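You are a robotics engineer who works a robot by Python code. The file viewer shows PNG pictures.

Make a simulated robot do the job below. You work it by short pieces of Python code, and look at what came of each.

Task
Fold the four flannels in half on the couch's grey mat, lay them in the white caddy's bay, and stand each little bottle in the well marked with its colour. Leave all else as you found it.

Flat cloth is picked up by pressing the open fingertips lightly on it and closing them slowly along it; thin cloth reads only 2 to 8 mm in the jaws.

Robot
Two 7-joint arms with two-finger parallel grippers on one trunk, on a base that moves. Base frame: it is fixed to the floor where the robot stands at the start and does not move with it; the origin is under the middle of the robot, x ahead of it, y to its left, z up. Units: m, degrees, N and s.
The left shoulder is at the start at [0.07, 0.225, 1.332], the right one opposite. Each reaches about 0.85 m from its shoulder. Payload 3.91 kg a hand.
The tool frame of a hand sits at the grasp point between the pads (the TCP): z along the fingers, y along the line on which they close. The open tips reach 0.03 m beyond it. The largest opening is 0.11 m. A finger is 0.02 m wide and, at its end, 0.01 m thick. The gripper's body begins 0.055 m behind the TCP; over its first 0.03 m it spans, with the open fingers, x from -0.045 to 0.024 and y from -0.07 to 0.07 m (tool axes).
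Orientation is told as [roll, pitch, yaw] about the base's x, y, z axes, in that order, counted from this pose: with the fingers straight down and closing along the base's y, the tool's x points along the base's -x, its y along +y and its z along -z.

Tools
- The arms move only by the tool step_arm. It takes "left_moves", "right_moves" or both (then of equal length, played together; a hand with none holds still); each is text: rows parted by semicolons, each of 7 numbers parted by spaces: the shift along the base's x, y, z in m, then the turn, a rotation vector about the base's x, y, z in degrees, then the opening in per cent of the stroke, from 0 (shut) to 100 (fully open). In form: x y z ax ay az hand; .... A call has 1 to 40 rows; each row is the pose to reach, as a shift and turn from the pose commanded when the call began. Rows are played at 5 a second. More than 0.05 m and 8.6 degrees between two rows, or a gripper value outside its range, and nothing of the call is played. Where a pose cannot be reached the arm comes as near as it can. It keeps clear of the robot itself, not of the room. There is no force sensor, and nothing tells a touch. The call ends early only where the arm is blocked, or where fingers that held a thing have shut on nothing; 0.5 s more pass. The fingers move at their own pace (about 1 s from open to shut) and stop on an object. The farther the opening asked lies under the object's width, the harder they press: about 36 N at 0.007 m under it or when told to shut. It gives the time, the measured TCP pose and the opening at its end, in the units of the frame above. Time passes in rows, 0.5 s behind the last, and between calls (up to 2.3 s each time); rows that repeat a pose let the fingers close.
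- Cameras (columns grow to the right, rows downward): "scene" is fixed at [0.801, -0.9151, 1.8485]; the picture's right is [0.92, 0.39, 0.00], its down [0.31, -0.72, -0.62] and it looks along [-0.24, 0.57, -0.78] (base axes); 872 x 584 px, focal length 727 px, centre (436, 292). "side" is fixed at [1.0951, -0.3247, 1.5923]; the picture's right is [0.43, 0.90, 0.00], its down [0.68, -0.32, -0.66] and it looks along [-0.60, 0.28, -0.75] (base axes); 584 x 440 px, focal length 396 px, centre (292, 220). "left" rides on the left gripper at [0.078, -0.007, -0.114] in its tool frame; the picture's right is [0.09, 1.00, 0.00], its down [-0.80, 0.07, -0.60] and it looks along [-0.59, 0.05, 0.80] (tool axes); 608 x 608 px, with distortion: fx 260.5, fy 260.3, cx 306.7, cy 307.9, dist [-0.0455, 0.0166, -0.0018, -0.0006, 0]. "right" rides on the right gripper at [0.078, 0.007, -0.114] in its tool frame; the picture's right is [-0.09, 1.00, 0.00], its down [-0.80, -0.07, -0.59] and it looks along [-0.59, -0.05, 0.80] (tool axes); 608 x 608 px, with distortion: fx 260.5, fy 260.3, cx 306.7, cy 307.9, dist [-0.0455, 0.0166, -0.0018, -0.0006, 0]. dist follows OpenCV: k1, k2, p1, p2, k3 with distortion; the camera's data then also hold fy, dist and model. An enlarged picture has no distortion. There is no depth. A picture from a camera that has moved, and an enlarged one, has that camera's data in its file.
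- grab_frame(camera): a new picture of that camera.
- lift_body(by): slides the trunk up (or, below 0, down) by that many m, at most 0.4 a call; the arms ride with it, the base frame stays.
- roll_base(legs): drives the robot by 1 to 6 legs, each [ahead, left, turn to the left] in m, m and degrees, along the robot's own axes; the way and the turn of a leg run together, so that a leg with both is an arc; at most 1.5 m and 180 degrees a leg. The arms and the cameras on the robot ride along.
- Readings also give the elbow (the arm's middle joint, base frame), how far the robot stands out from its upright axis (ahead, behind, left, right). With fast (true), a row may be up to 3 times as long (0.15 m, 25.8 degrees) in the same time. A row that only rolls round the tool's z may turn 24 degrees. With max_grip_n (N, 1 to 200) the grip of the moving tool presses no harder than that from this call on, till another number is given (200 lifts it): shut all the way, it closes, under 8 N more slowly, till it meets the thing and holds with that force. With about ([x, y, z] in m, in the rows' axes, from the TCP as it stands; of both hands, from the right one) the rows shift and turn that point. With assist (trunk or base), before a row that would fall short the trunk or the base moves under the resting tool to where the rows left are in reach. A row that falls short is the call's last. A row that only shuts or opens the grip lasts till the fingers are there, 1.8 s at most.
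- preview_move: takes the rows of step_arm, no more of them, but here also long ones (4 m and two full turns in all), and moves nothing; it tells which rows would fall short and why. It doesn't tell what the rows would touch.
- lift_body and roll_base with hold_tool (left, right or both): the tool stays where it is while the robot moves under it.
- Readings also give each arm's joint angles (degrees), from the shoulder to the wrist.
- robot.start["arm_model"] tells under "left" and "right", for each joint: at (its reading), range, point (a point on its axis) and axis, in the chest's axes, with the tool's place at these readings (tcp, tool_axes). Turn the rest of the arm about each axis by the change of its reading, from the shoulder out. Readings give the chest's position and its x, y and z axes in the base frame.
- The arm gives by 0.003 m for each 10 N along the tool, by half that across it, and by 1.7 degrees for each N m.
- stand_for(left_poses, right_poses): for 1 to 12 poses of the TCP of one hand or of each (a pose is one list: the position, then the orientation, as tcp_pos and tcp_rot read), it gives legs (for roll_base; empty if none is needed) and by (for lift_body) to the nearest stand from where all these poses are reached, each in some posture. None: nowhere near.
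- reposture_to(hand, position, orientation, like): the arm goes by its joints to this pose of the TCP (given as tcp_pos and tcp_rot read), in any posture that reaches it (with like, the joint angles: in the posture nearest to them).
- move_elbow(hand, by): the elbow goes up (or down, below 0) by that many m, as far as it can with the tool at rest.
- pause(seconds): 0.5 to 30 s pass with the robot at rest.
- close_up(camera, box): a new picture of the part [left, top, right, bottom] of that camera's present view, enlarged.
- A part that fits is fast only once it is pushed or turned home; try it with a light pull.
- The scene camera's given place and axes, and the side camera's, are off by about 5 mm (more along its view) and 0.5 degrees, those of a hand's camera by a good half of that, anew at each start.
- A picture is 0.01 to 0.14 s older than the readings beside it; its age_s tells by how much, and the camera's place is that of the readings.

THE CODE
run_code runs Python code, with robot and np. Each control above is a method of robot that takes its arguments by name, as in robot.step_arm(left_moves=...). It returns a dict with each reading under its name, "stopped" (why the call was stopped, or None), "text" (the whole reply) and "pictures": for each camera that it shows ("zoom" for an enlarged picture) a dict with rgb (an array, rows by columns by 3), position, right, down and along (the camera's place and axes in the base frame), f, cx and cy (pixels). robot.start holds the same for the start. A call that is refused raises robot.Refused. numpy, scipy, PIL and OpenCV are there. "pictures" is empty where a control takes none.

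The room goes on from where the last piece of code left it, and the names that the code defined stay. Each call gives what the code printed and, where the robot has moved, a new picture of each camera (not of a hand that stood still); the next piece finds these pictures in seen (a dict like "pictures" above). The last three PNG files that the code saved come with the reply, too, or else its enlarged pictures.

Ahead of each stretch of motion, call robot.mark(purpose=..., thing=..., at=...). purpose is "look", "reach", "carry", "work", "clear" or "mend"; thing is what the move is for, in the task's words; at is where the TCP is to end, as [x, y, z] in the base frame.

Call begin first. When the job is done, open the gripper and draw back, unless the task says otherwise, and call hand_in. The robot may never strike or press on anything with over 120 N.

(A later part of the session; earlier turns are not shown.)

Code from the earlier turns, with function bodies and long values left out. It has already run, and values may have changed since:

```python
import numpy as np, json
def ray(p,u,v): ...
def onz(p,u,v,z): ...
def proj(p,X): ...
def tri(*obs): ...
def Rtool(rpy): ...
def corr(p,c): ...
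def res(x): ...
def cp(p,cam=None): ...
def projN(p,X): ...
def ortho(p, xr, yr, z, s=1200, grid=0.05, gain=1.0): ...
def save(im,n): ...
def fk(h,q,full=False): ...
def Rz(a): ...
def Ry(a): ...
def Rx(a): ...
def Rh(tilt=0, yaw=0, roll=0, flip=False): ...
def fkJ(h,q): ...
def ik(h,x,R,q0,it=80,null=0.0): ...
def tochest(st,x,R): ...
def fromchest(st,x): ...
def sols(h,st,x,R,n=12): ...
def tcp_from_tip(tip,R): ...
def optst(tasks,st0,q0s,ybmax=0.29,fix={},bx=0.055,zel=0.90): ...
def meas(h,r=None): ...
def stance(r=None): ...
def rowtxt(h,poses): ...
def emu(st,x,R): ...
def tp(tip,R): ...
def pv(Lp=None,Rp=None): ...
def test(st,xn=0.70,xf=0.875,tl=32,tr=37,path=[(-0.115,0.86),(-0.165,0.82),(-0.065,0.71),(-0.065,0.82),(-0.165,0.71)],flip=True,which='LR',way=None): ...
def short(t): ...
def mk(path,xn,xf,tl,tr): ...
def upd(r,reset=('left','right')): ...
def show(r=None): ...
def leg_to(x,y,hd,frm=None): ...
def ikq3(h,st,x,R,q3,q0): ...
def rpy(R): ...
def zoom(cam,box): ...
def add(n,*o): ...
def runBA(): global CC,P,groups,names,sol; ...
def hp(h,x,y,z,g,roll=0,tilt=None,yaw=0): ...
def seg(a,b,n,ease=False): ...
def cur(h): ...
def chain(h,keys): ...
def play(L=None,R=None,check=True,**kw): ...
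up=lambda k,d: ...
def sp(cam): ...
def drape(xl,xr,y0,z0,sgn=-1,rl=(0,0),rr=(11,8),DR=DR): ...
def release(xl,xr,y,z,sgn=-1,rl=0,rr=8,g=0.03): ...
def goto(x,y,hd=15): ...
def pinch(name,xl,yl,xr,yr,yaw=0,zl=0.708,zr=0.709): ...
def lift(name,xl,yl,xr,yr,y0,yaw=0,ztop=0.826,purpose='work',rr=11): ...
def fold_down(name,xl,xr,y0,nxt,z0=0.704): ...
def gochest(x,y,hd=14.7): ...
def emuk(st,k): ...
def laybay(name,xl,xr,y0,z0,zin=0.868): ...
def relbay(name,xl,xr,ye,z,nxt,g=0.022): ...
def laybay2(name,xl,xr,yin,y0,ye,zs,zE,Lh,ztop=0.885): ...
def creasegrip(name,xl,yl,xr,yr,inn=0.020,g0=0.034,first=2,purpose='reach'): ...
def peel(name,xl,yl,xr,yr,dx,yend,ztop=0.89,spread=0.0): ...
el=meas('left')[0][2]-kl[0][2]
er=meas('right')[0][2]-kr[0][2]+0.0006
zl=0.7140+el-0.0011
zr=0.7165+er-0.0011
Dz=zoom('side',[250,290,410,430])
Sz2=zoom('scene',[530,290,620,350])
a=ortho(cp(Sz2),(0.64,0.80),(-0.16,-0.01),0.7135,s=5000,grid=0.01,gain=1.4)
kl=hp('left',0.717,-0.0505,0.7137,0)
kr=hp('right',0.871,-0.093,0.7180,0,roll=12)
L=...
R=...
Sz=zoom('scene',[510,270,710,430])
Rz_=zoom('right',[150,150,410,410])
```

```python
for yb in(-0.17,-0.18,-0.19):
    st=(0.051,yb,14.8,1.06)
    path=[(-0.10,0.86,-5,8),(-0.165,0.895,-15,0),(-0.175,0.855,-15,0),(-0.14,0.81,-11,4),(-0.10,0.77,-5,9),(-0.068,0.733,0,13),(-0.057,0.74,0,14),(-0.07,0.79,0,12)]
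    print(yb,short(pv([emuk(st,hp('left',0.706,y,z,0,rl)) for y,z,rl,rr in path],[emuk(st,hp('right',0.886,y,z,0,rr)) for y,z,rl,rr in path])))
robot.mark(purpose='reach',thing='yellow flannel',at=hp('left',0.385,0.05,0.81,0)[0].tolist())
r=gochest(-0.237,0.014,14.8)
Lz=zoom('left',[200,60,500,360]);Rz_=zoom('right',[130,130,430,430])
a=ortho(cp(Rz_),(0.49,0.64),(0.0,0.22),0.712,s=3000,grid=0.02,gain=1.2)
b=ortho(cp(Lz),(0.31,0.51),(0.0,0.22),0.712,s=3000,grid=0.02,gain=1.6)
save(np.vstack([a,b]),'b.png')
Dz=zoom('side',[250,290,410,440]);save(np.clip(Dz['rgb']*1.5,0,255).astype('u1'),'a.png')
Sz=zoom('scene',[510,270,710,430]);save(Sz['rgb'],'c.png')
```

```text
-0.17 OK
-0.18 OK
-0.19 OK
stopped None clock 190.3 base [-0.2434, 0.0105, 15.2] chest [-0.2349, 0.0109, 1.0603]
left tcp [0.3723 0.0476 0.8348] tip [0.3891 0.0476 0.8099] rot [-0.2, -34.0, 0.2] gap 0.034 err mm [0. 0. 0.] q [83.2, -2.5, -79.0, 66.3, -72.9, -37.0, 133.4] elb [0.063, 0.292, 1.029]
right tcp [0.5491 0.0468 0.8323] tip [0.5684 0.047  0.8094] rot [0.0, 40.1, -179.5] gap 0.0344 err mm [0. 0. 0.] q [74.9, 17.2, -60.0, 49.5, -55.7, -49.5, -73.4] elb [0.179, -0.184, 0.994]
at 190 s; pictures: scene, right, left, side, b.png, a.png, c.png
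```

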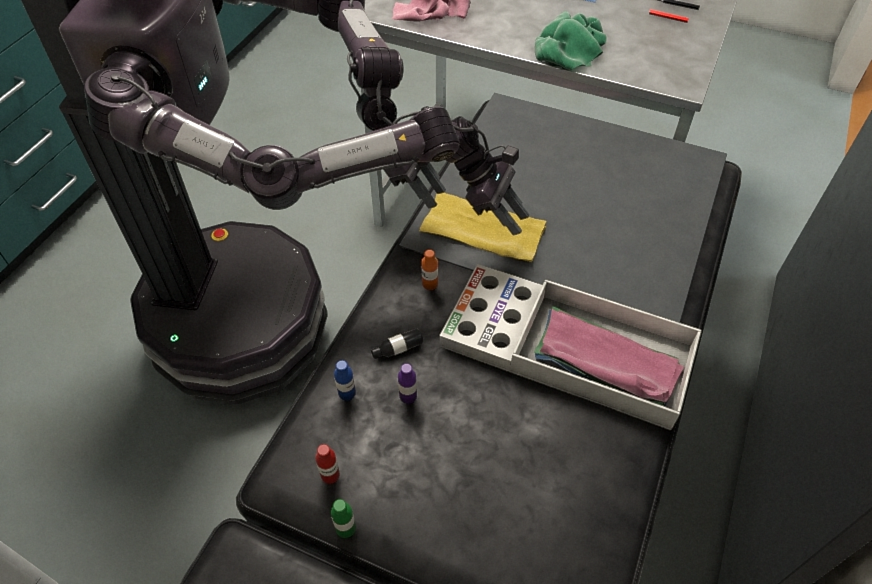

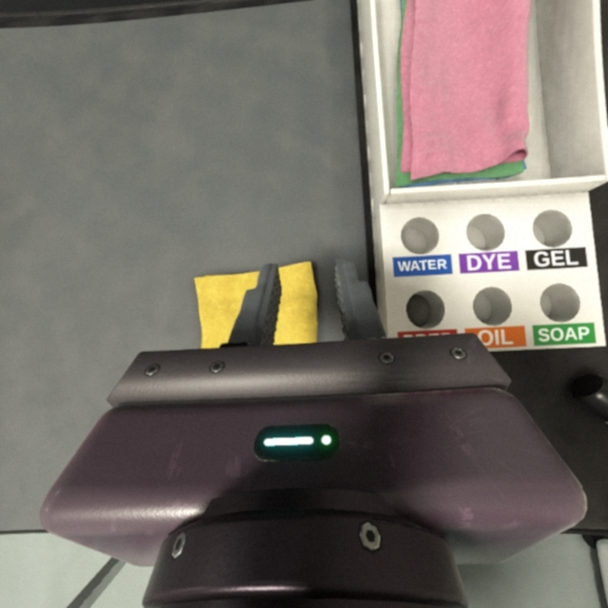

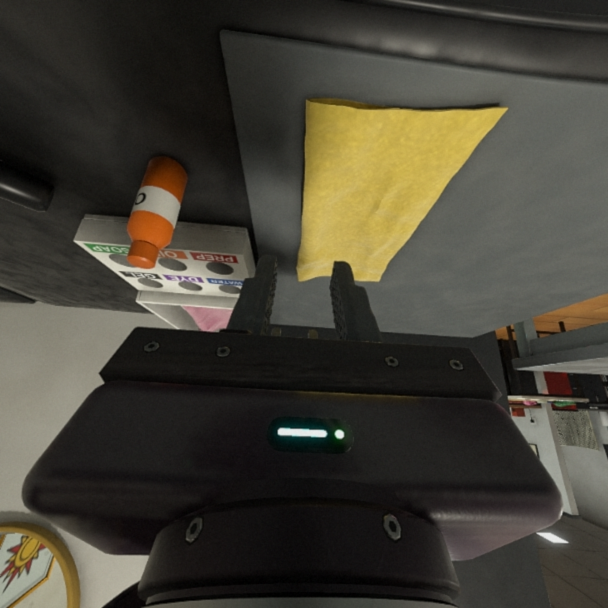

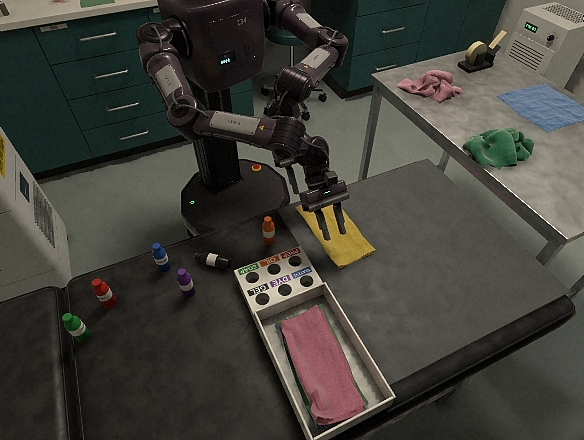

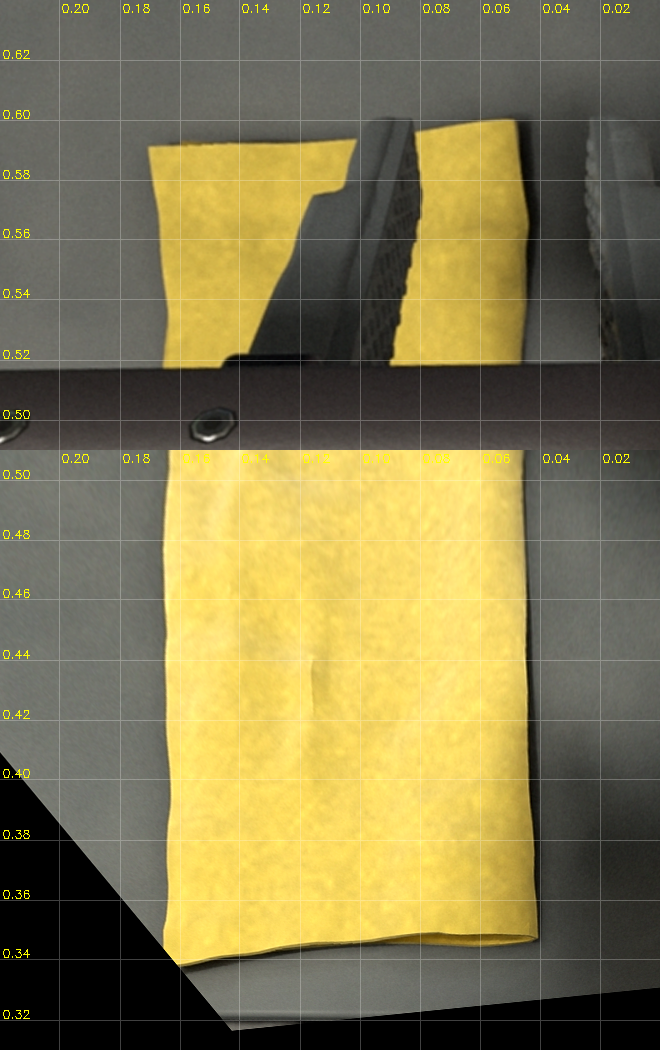

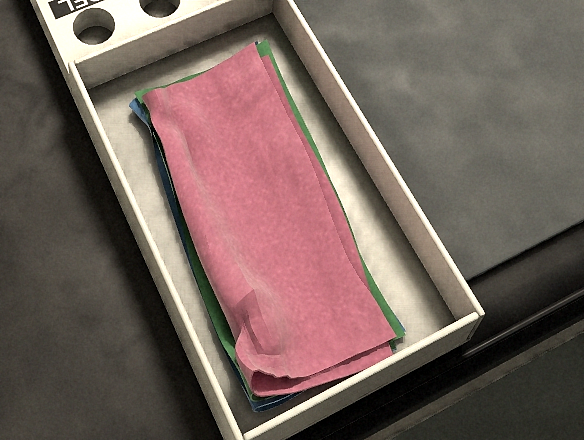

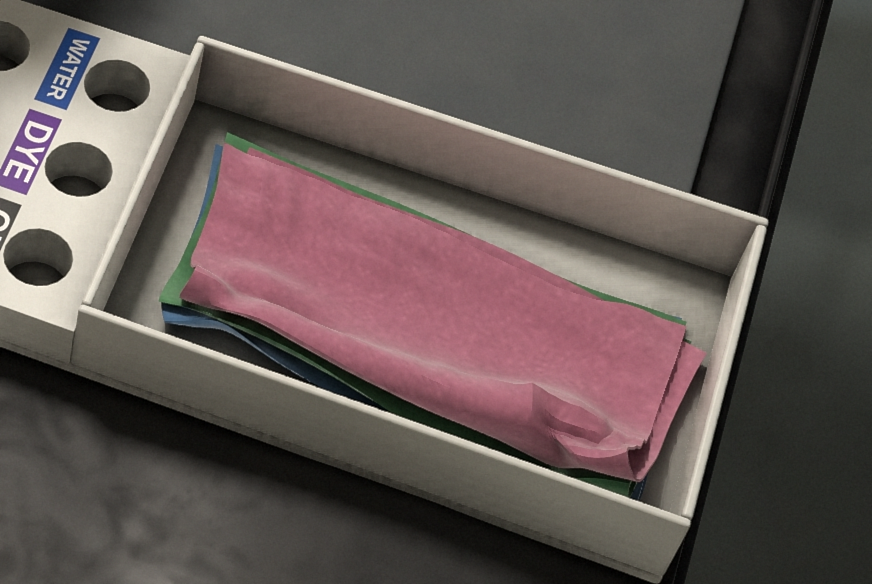

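```python
def creasegrip(name,xl,yl,xr,yr,inn=0.022,g0=0.036,first=2,purpose='reach'):
    def k(h,x,yc,z,g,ro): return hp(h,x,yc+inn-max(g,0.004)/2,z,g,roll=ro)
    gl=k('left',xl,yl,0.7085,g0,3);gr=k('right',xr,yr,0.7097,g0,3)
    robot.mark(purpose=purpose,thing=name,at=gl[0].tolist())
    play(chain('left',[(up(gl,0.018),first),(gl,4,True)]),chain('right',[(up(gr,0.018),first),(gr,4,True)]))
    gs_=[(0.032,0),(0.028,0),(0.024,0),(0.020,0),(0.016,0),(0.012,0),(0.007,0.0005),(0.0,0.0015),(0.0,0.0025),(0.0,0.003)]
    L=[k('left',xl,yl,0.7085+d,g,3) for g,d in gs_];R=[k('right',xr,yr,0.7097+d,g,3) for g,d in gs_]
    return play(L,R)
r=creasegrip('yellow flannel',0.381,0.0425,0.562,0.044,first=3)
Dz=zoom('side',[280,180,400,290]);Lz=zoom('left',[220,140,520,440]);Rz_=zoom('right',[130,130,430,430])
```

```text
stopped None clock 192.2 base [-0.2434, 0.0106, 15.2] chest [-0.2357, 0.0108, 1.0604]
left tcp [0.3636 0.0451 0.7344] tip [0.3805 0.0466 0.7096] rot [4.0, -34.2, -2.0] gap 0.0371 err mm [-0.6 -0.1  1.1] q [74.7, -3.6, -87.5, 63.4, -60.7, -42.1, 127.6] elb [0.056, 0.284, 0.983]
right tcp [0.5424 0.0463 0.7339] tip [0.5617 0.0476 0.7109] rot [-4.0, 39.9, 177.5] gap 0.0344 err mm [-0.3 -0.5  1.3] q [67.1, 18.1, -66.8, 48.6, -40.9, -43.1, -75.9] elb [0.167, -0.191, 0.955]
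stopped None clock 194.3 base [-0.2435, 0.0107, 15.2] chest [-0.236, 0.0114, 1.0598]
left tcp [0.3636 0.0624 0.7377] tip [0.3805 0.0637 0.713 ] rot [3.6, -34.3, -2.1] gap 0.0022 err mm [-0.6  1.2  1.4] q [75.8, -0.5, -88.2, 66.4, -60.6, -40.5, 127.9] elb [0.054, 0.301, 0.987]
right tcp [0.5412 0.0639 0.7349] tip [0.5605 0.0651 0.7119] rot [-3.9, 39.9, 177.6] gap 0.002 err mm [-1.5  1.1 -0.7] q [67.8, 15.3, -66.9, 46.0, -40.5, -43.6, -76.1] elb [0.167, -0.175, 0.956]
at 194 s; pictures: scene, right, left, side, 346_zoom.png, 347_zoom.png, 348_zoom.png
```

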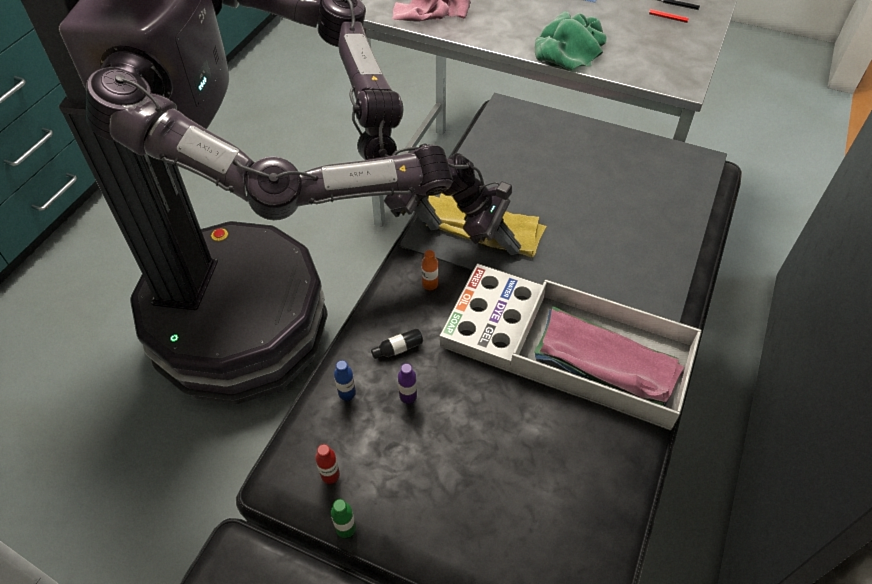

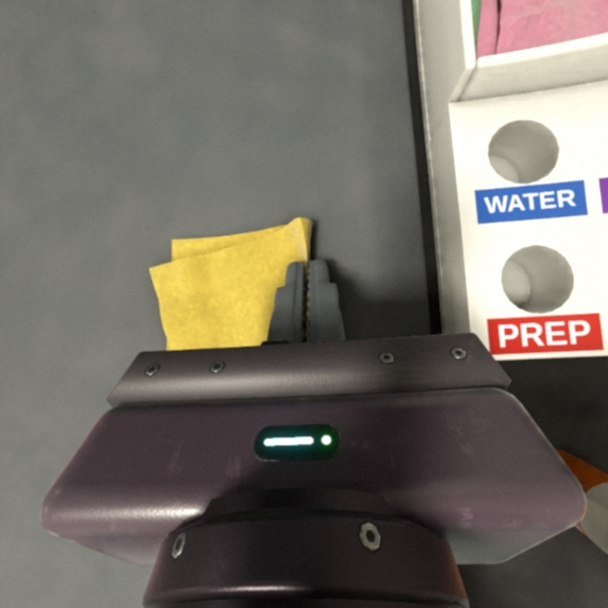

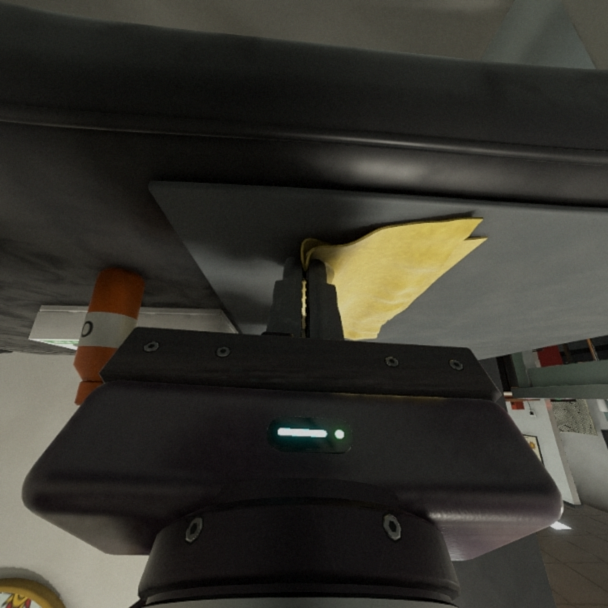

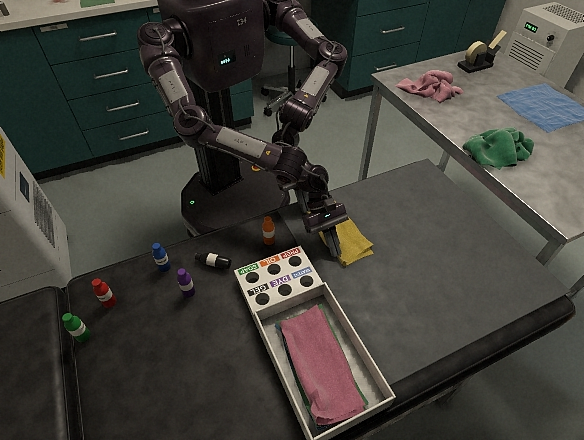

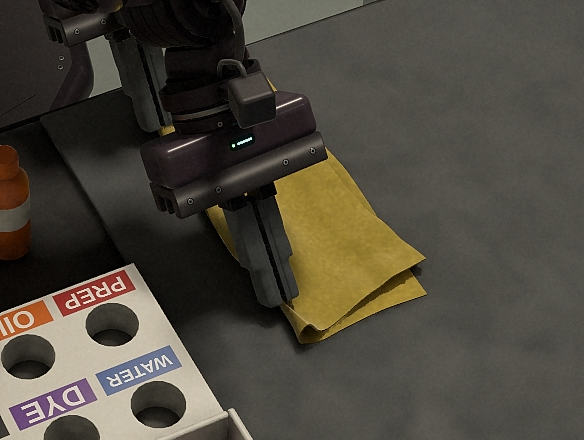

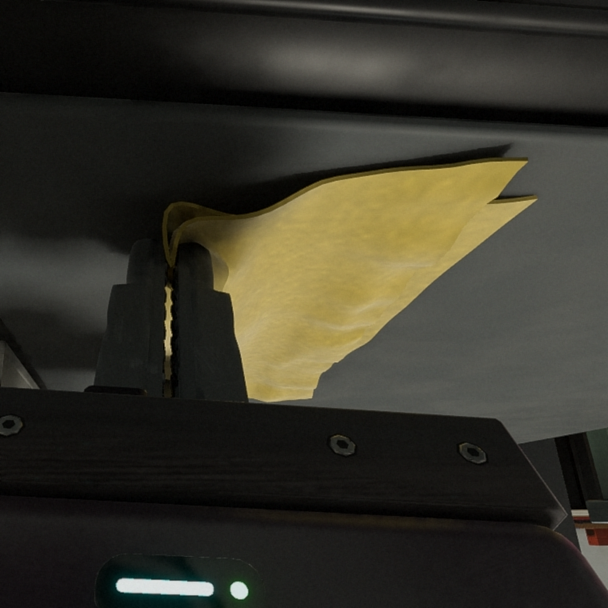

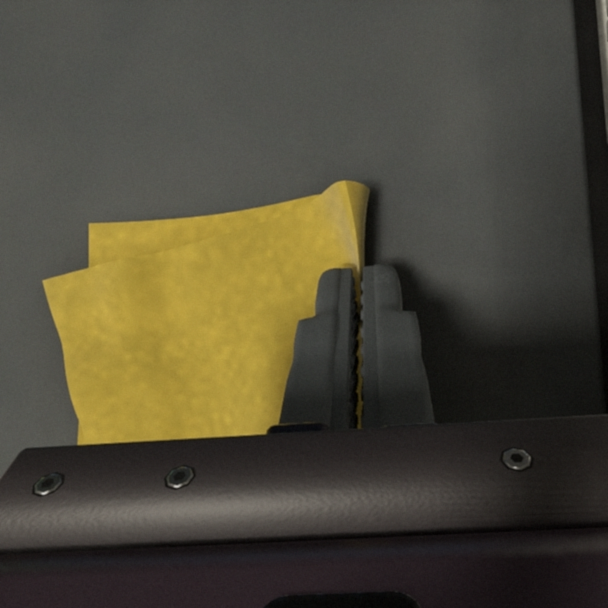

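```python
r=peel('yellow flannel',0.381,0.0625,0.562,0.064,0.034,0.130,ztop=0.895,spread=0.001)
Sz=zoom('scene',[410,110,630,290]);Lz=zoom('left',[180,50,440,310]);Dz=zoom('side',[300,150,430,270])
save(np.clip(Sz['rgb']*1.4,0,255).astype('u1'),'a.png');save(np.clip(Lz['rgb']*1.4,0,255).astype('u1'),'b.png');save(np.clip(Dz['rgb']*1.8,0,255).astype('u1'),'c.png')
```

```text
stopped None clock 197.8 base [-0.2435, 0.0106, 15.2] chest [-0.2349, 0.0116, 1.06]
left tcp [0.397  0.1302 0.9197] tip [0.4139 0.1302 0.8949] rot [0.2, -34.3, -0.2] gap 0.0022 err mm [-0.2  0.2 -0.2] q [93.9, 6.4, -78.1, 66.8, -77.0, -25.3, 129.5] elb [0.053, 0.338, 1.085]
right tcp [0.5772 0.1238 0.9189] tip [0.5965 0.1285 0.8964] rot [-15.1, 39.0, 170.5] gap 0.002 err mm [ 0.5 -1.4  0.4] q [87.3, 1.7, -53.3, 23.6, -50.7, -42.0, -79.8] elb [0.174, -0.103, 1.058]
at 198 s; pictures: scene, right, left, side, a.png, b.png, c.png
```

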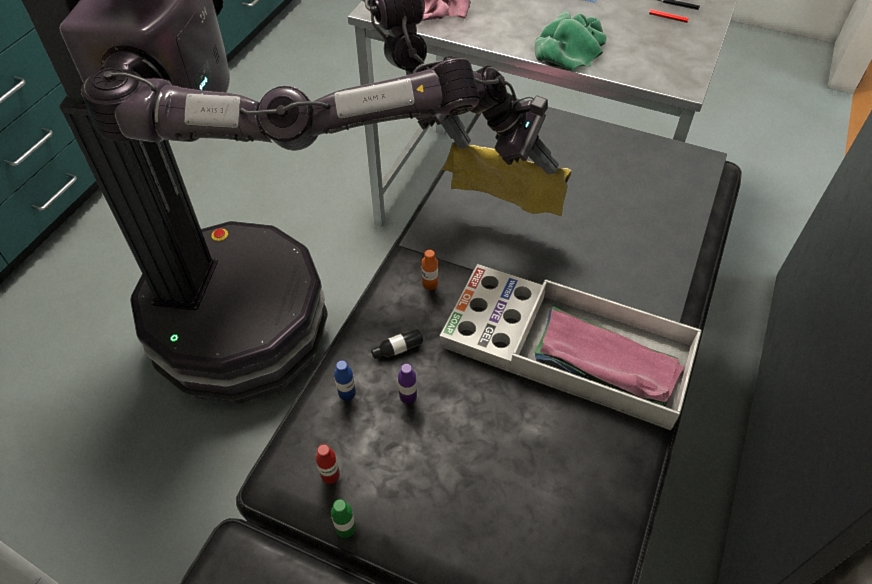

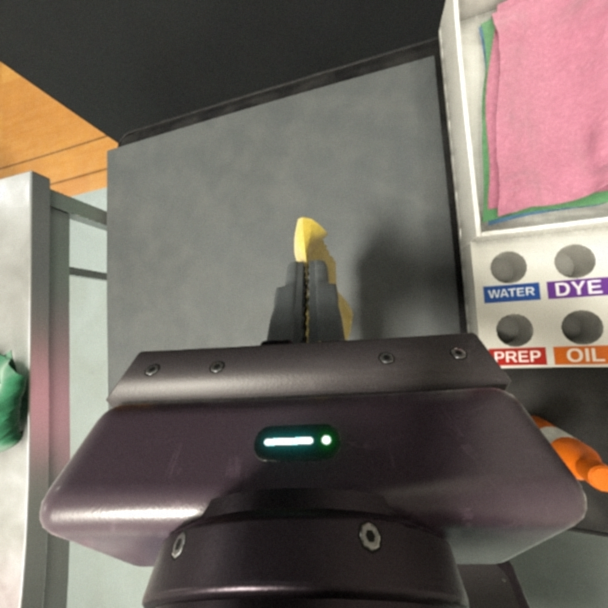

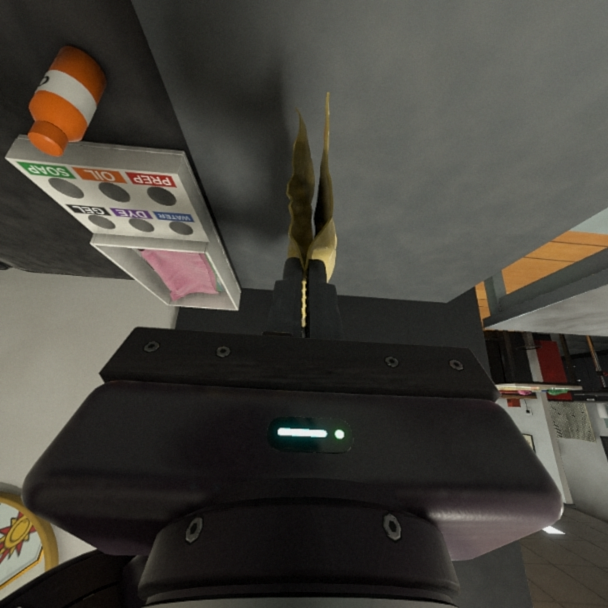

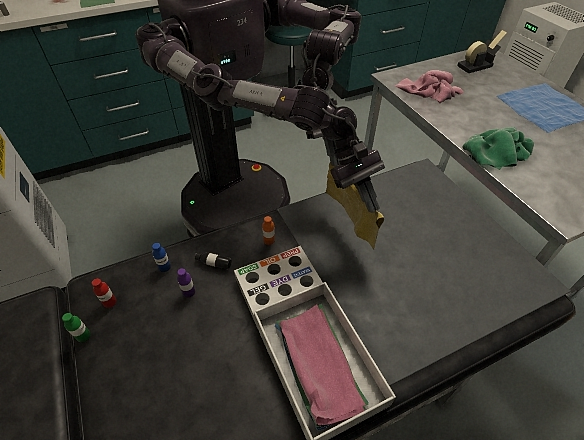

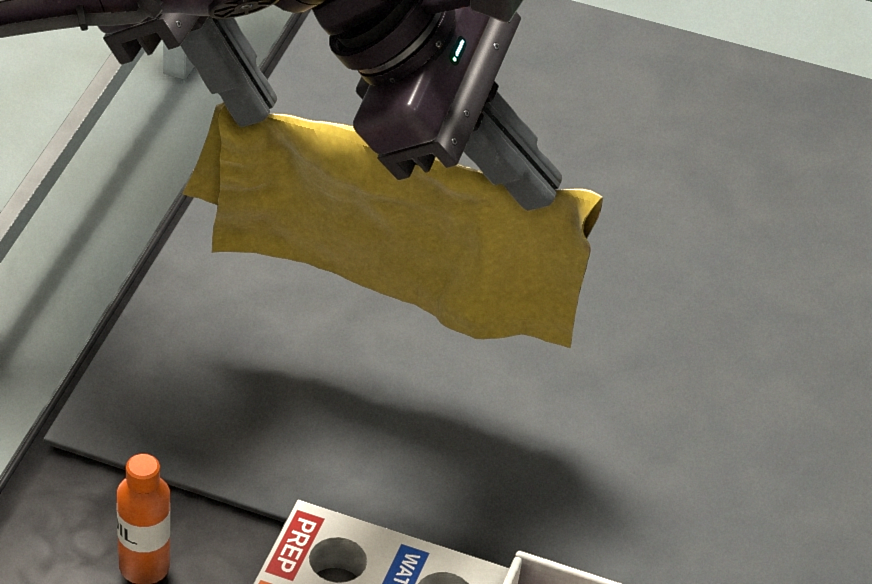

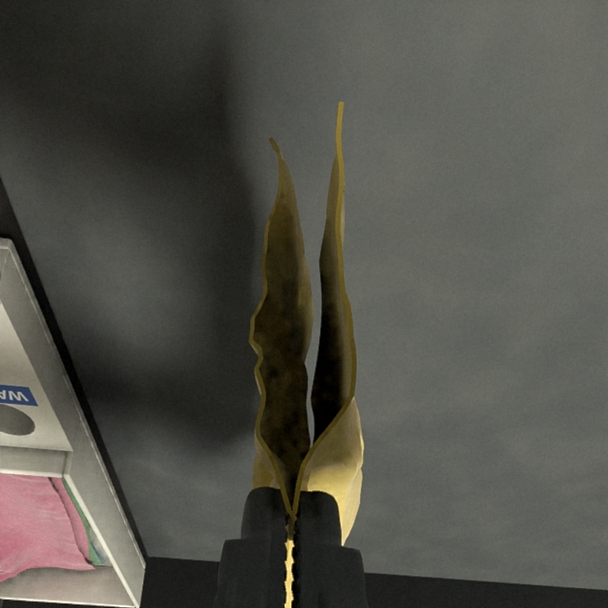

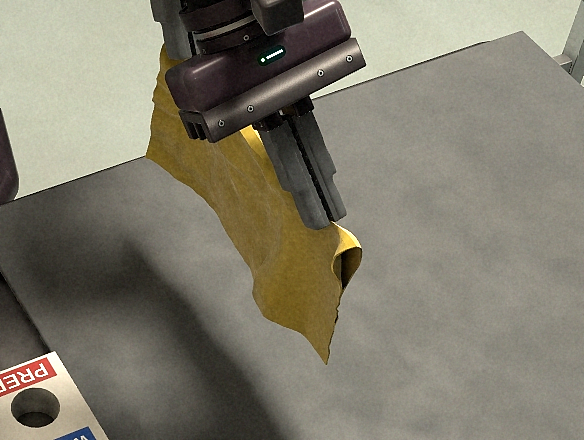

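```python
print('lower near',tri((cp(Sz),212,252),(cp(Lz),272,139),(cp(Dz),146,158)),'upper near',tri((cp(Sz),184,193),(cp(Lz),341,103)))
print('far low',tri((cp(Sz),570,348),(cp(Dz),327,365)),'far top',tri((cp(Sz),602,197),(cp(Dz),361,249)))
```

```text
lower near (array([0.3902, 0.1179, 0.7781]), [0.0021, 0.0001, 0.0022]) upper near (array([0.362 , 0.1358, 0.8066]), [0.0003, 0.0003])
far low (array([0.627 , 0.1312, 0.7764]), [0.0013, 0.0013]) far top (array([0.6293, 0.1325, 0.9013]), [0.0001, 0.0001])
at 198 s; pictures: none, as the robot has not moved
```

```python
robot.mark(purpose='carry',thing='yellow flannel',at=hp('left',0.705,-0.055,0.895,0)[0].tolist())
r=gochest(0.052,-0.175,14.9)
Sz=zoom('scene',[480,200,720,420]);Lz=zoom('left',[130,10,400,280])
```

```text
stopped None clock 201.3 base [0.0513, -0.1755, 15.2] chest [0.0534, -0.1723, 1.06]
left tcp [ 0.6859 -0.0554  0.9198] tip [ 0.7027 -0.0555  0.8949] rot [-0.1, -34.0, -0.2] gap 0.0022 err mm [0. 0. 0.] q [93.9, 6.3, -78.0, 66.4, -77.1, -25.0, 129.4] elb [0.343, 0.1521, 1.085]
right tcp [ 0.8655 -0.0616  0.9192] tip [ 0.8848 -0.0569  0.8967] rot [-15.1, 39.0, 170.4] gap 0.002 err mm [0. 0. 0.] q [87.4, 1.7, -53.3, 23.6, -50.7, -42.0, -79.8] elb [0.462, -0.288, 1.058]
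at 202 s; pictures: scene, right, left, side, 357_zoom.png, 358_zoom.png
```

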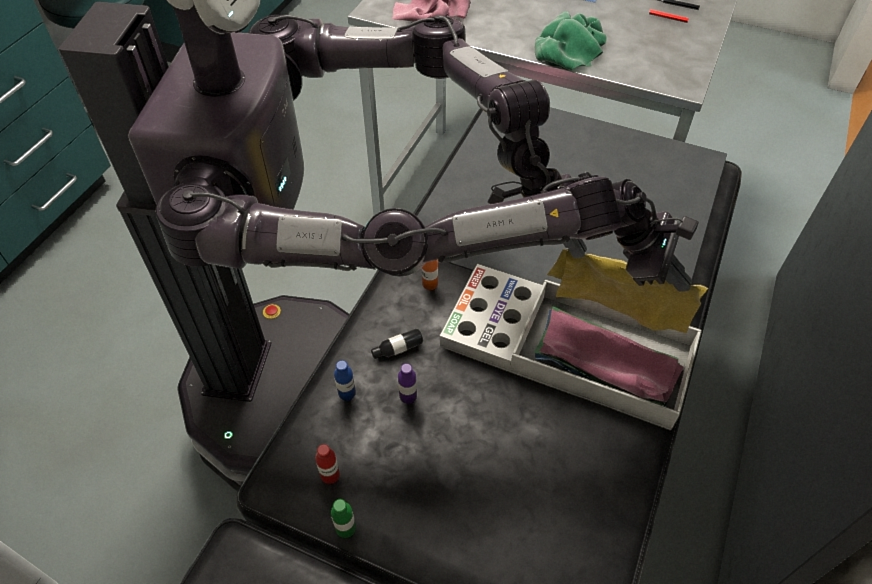

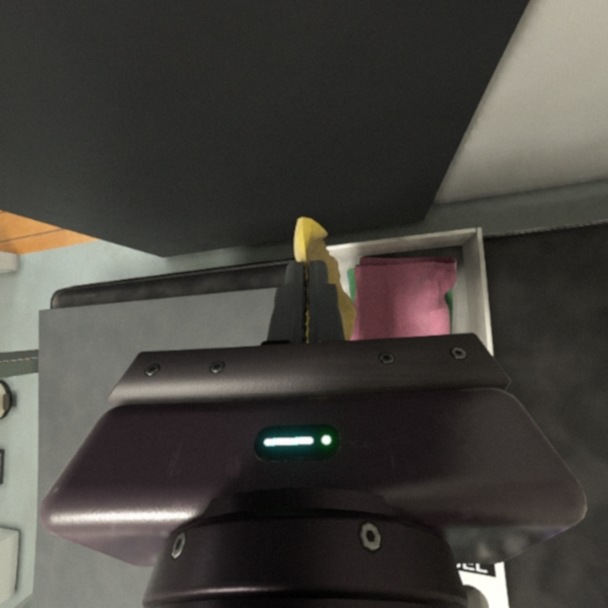

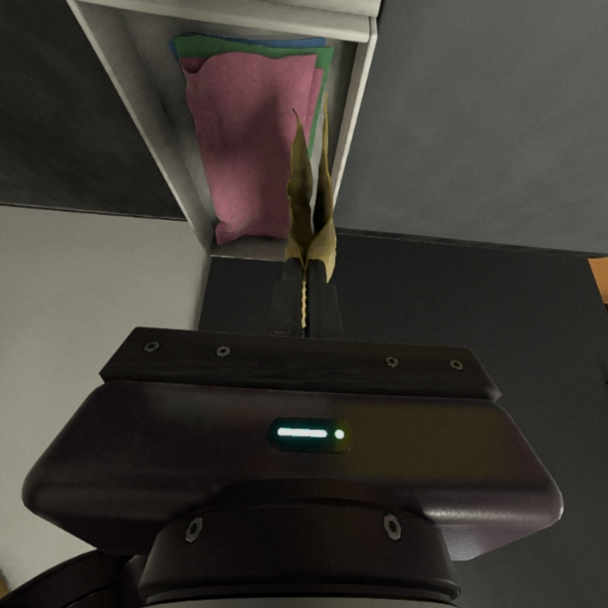

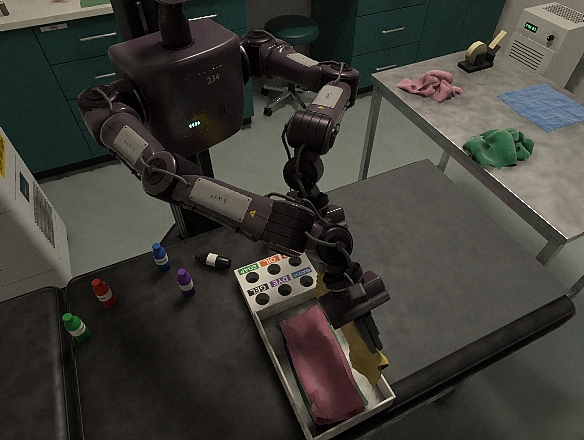

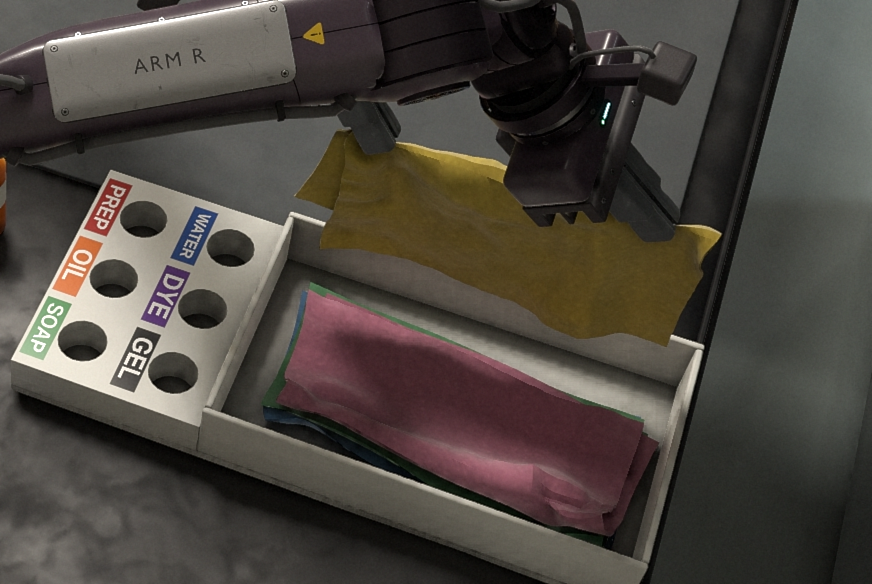

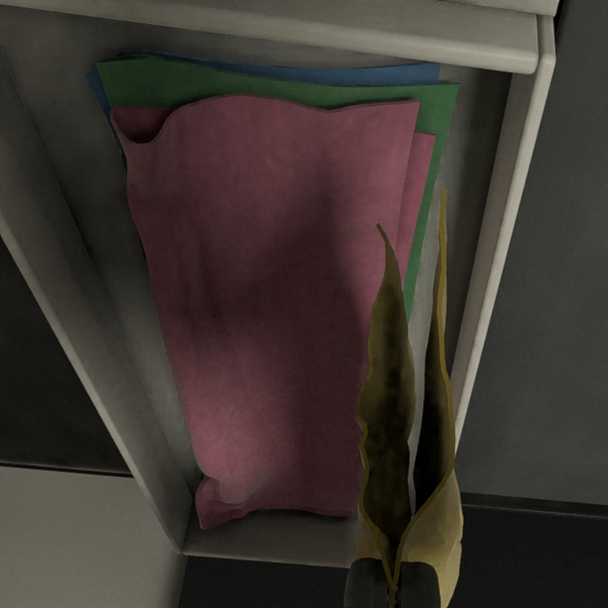

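```python
r=laybay2('yellow flannel',0.711,0.892,-0.054,-0.046,-0.152,0.713,0.748,0.118,ztop=0.892)
Sz=zoom('scene',[510,270,710,430])
r=relbay('yellow flannel',0.711,0.892,-0.152,0.748,(hp('left',0.700,-0.140,0.812,0.02),hp('right',0.878,-0.140,0.812,0.02,roll=4)))
Sz=zoom('scene',[510,270,710,430]);Rz_=zoom('right',[150,150,410,410])
```

```text
stopped None clock 206.4 base [0.0514, -0.1755, 15.2] chest [0.0537, -0.1731, 1.0604]
left tcp [ 0.6947 -0.1522  0.7725] tip [ 0.7115 -0.1523  0.7476] rot [0.0, -34.0, -0.2] gap 0.0022 err mm [ 0.5 -0.2 -0.4] q [80.9, -9.3, -87.7, 51.6, -59.4, -31.9, 125.0] elb [0.354, 0.071, 1.015]
right tcp [ 0.8728 -0.1521  0.7715] tip [ 0.8921 -0.1516  0.7486] rot [-1.6, 40.1, 179.1] gap 0.002 err mm [ 0.1  0.3 -0.5] q [72.7, 12.6, -62.2, 34.3, -40.8, -41.0, -86.2] elb [0.462, -0.345, 0.981]
stopped None clock 208.8 base [0.0514, -0.1755, 15.2] chest [0.0536, -0.1732, 1.0595]
left tcp [ 0.6835 -0.1402  0.8373] tip [ 0.7002 -0.1402  0.8124] rot [0.0, -33.9, 0.0] gap 0.0202 err mm [ 0.3 -0.2  0.4] q [86.4, -5.8, -82.4, 58.7, -69.5, -31.9, 130.7] elb [0.356, 0.09, 1.044]
right tcp [ 0.858  -0.1411  0.8353] tip [ 0.8773 -0.1396  0.8123] rot [-5.2, 39.8, 176.4] gap 0.02 err mm [-0.7  0.5  0.4] q [75.2, 15.7, -56.7, 43.8, -51.3, -46.5, -78.5] elb [0.467, -0.362, 0.995]
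at 209 s; pictures: scene, right, left, side, 362_zoom.png, 365_zoom.png, 366_zoom.png
```

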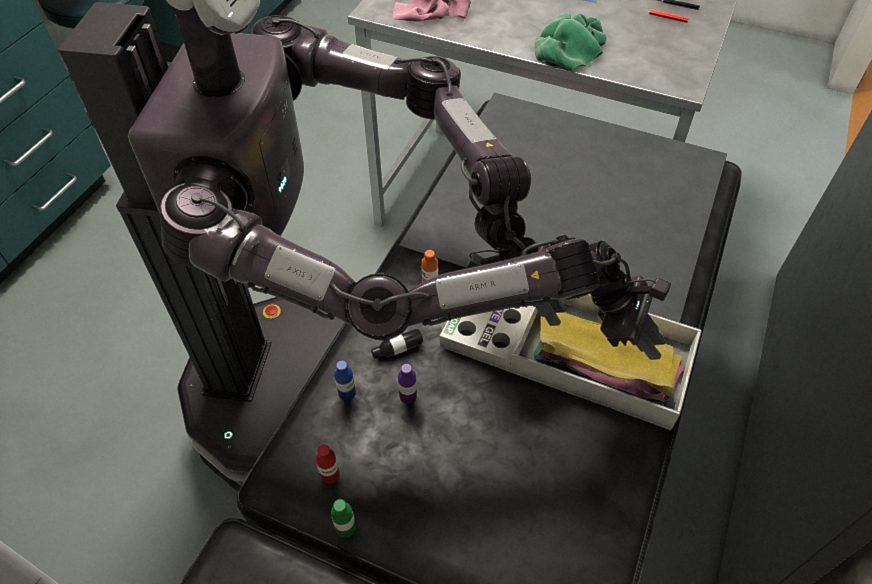

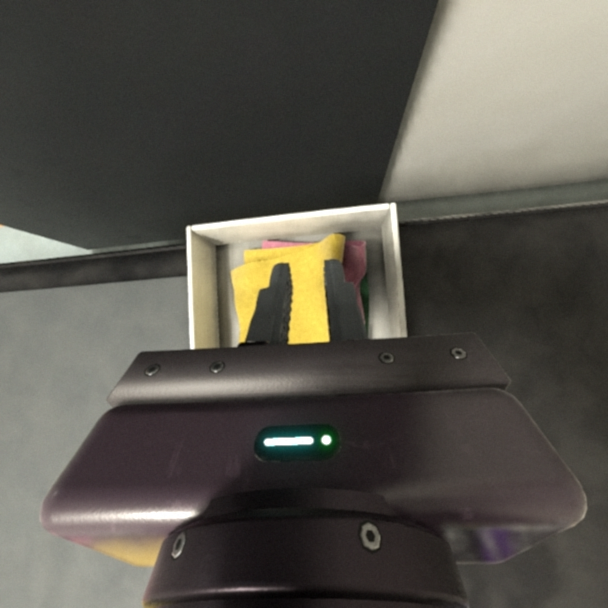

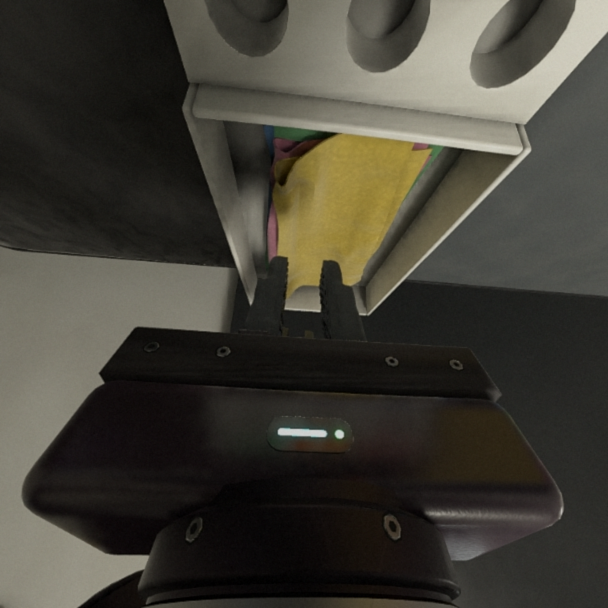

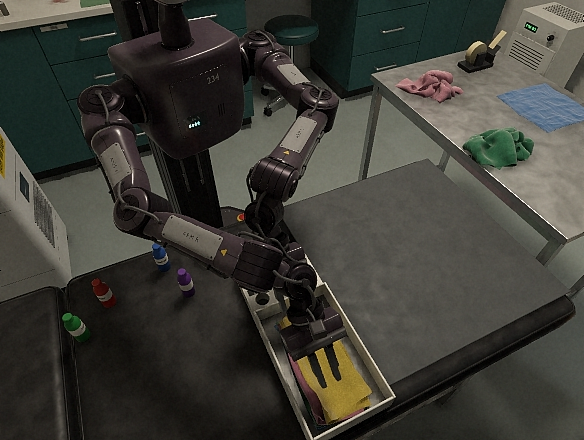

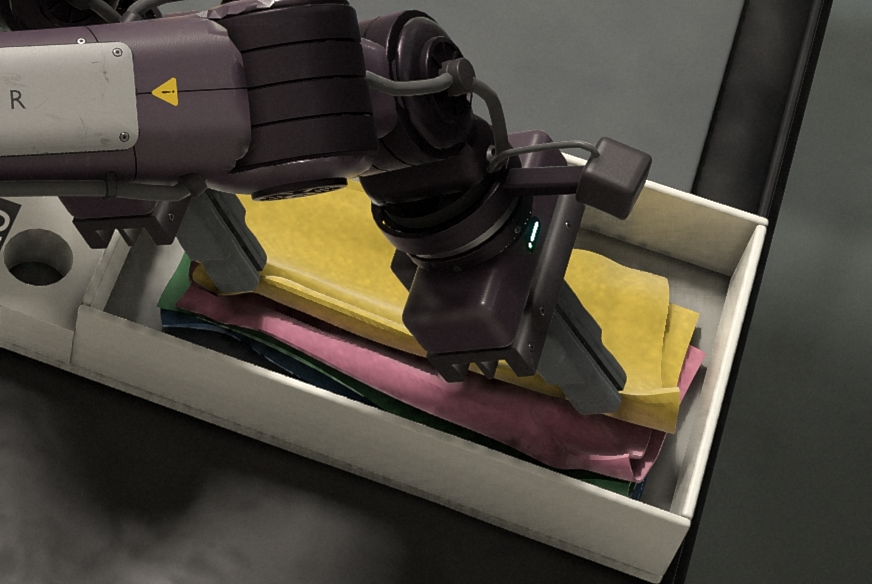

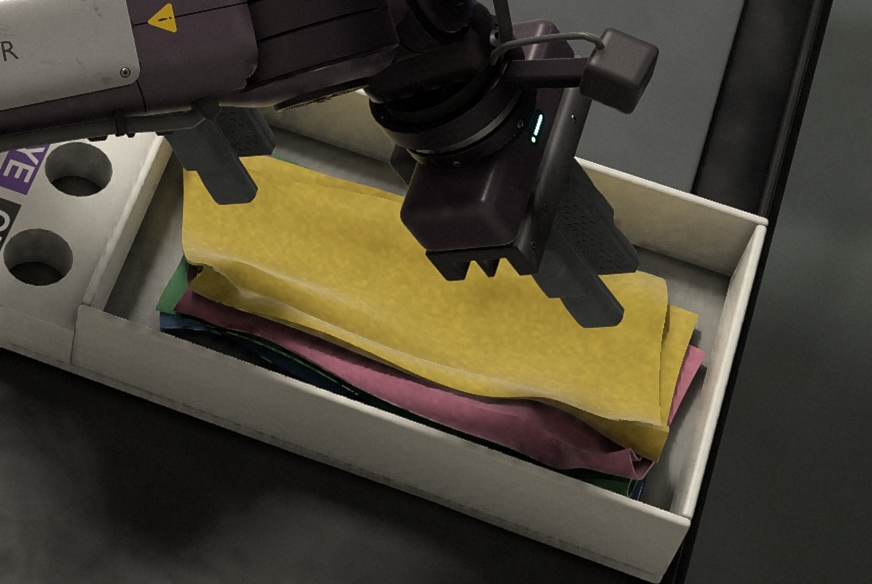

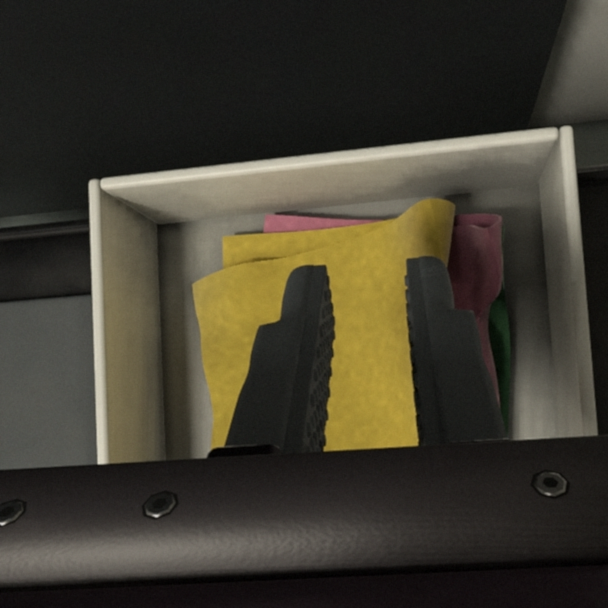

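```python
Lz=zoom('left',[250,100,470,320]);Dz=zoom('side',[270,310,400,430])
print('far upper',tri((cp(Rz_),192,285),(cp(Sz),667,279)),'far lower',tri((cp(Rz_),223,237),(cp(Sz),699,314)),'loop',tri((cp(Rz_),432,199),(cp(Sz),669,428)))
print('upper near',[onz(cp(Sz),183,170,z) for z in(0.708,0.714)])
a=ortho(cp(Lz),(0.64,0.84),(-0.18,-0.01),0.716,s=4500,grid=0.01,gain=1.6)
save(a,'a.png');save(np.clip(Lz['rgb']*1.5,0,255).astype('u1'),'b.png');save(np.clip(Dz['rgb']*1.6,0,255).astype('u1'),'c.png')
```

```text
far upper (array([ 0.9094, -0.0412,  0.7038]), [0.0006, 0.0006]) far lower (array([ 0.9288, -0.0603,  0.7095]), [0.0, 0.0]) loop (array([ 0.9242, -0.1583,  0.7456]), [0.0004, 0.0004])
upper near [array([ 0.6585, -0.0751,  0.708 ]), array([ 0.6592, -0.0795,  0.714 ])]
at 209 s; pictures: a.png, b.png, c.png
```

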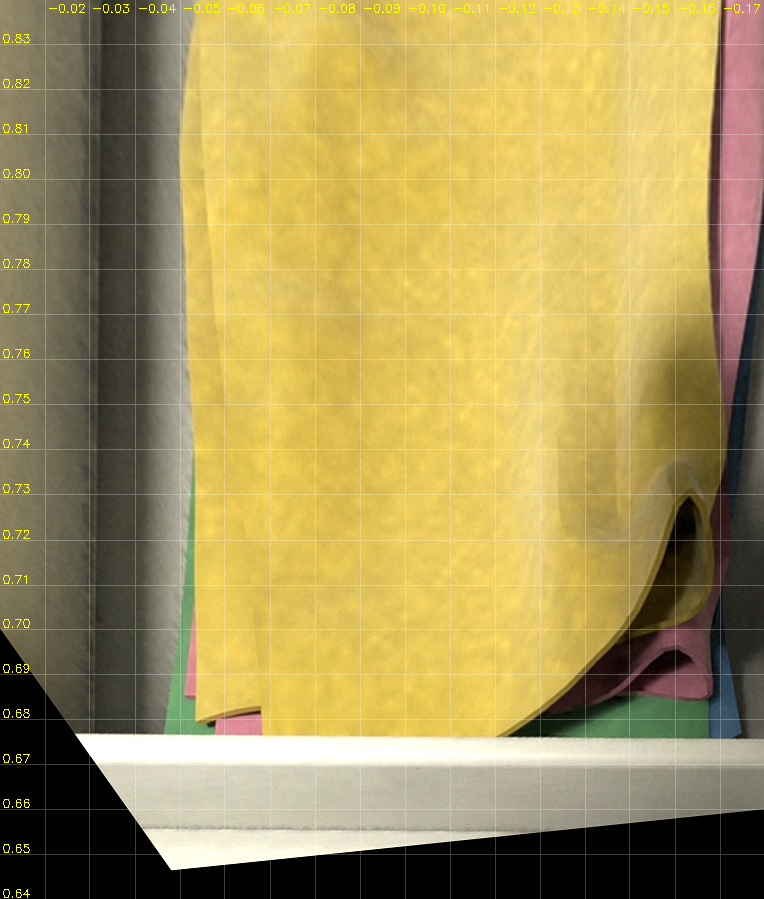

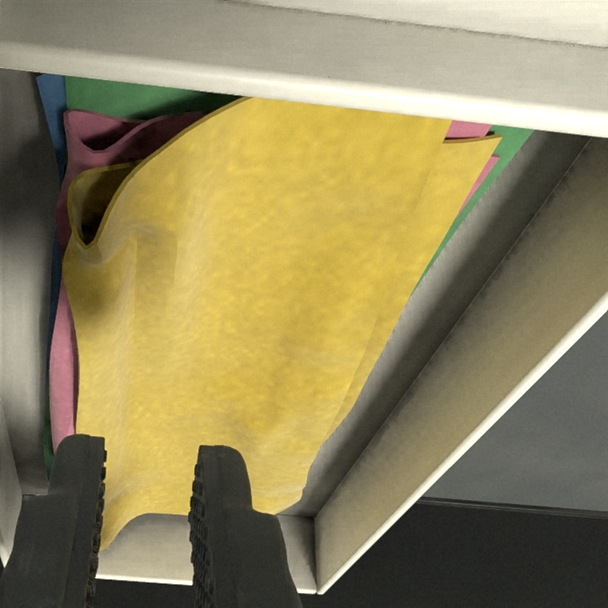

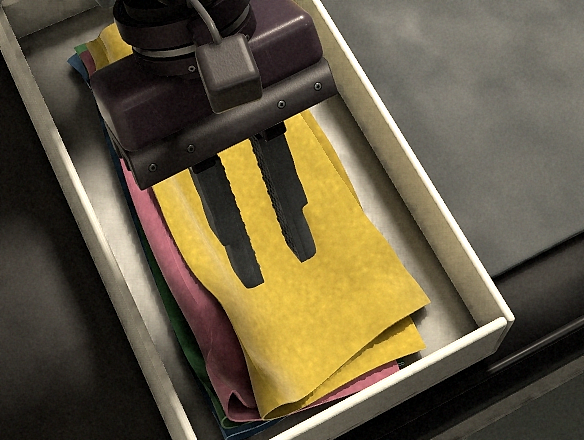

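```python
kl=hp('left',0.704,-0.052,0.7162,0);kr=hp('right',0.866,-0.091,0.7212,0,roll=12)
robot.mark(purpose='mend',thing='yellow flannel',at=kl[0].tolist())
L=chain('left',[(hp('left',0.703,-0.060,0.777,0),3),(up(kl,0.014),2),(kl,4,True)]);R=chain('right',[(hp('right',0.866,-0.093,0.777,0,roll=11),3),(up(kr,0.014),2),(kr,4,True)])
r=play(L,R)
Rz_=zoom('right',[150,120,470,440])
```

```text
stopped None clock 211.5 base [0.0514, -0.1755, 15.2] chest [0.0526, -0.1726, 1.061]
left tcp [ 0.6873 -0.0519  0.7425] tip [ 0.7041 -0.0519  0.7177] rot [0.0, -34.1, 0.0] gap 0.0 err mm [0.1 0.1 1.4] q [77.7, 7.8, -88.8, 64.9, -54.7, -31.5, 120.4] elb [0.335, 0.158, 0.998]
right tcp [ 0.8462 -0.0948  0.7438] tip [ 0.8656 -0.09    0.7214] rot [-15.8, 39.1, 169.9] gap 0.0 err mm [-0.5  1.   0.1] q [67.2, 11.7, -61.3, 39.7, -35.1, -37.4, -79.9] elb [0.453, -0.343, 0.955]
at 211 s; pictures: scene, right, left, side, 372_zoom.png
```

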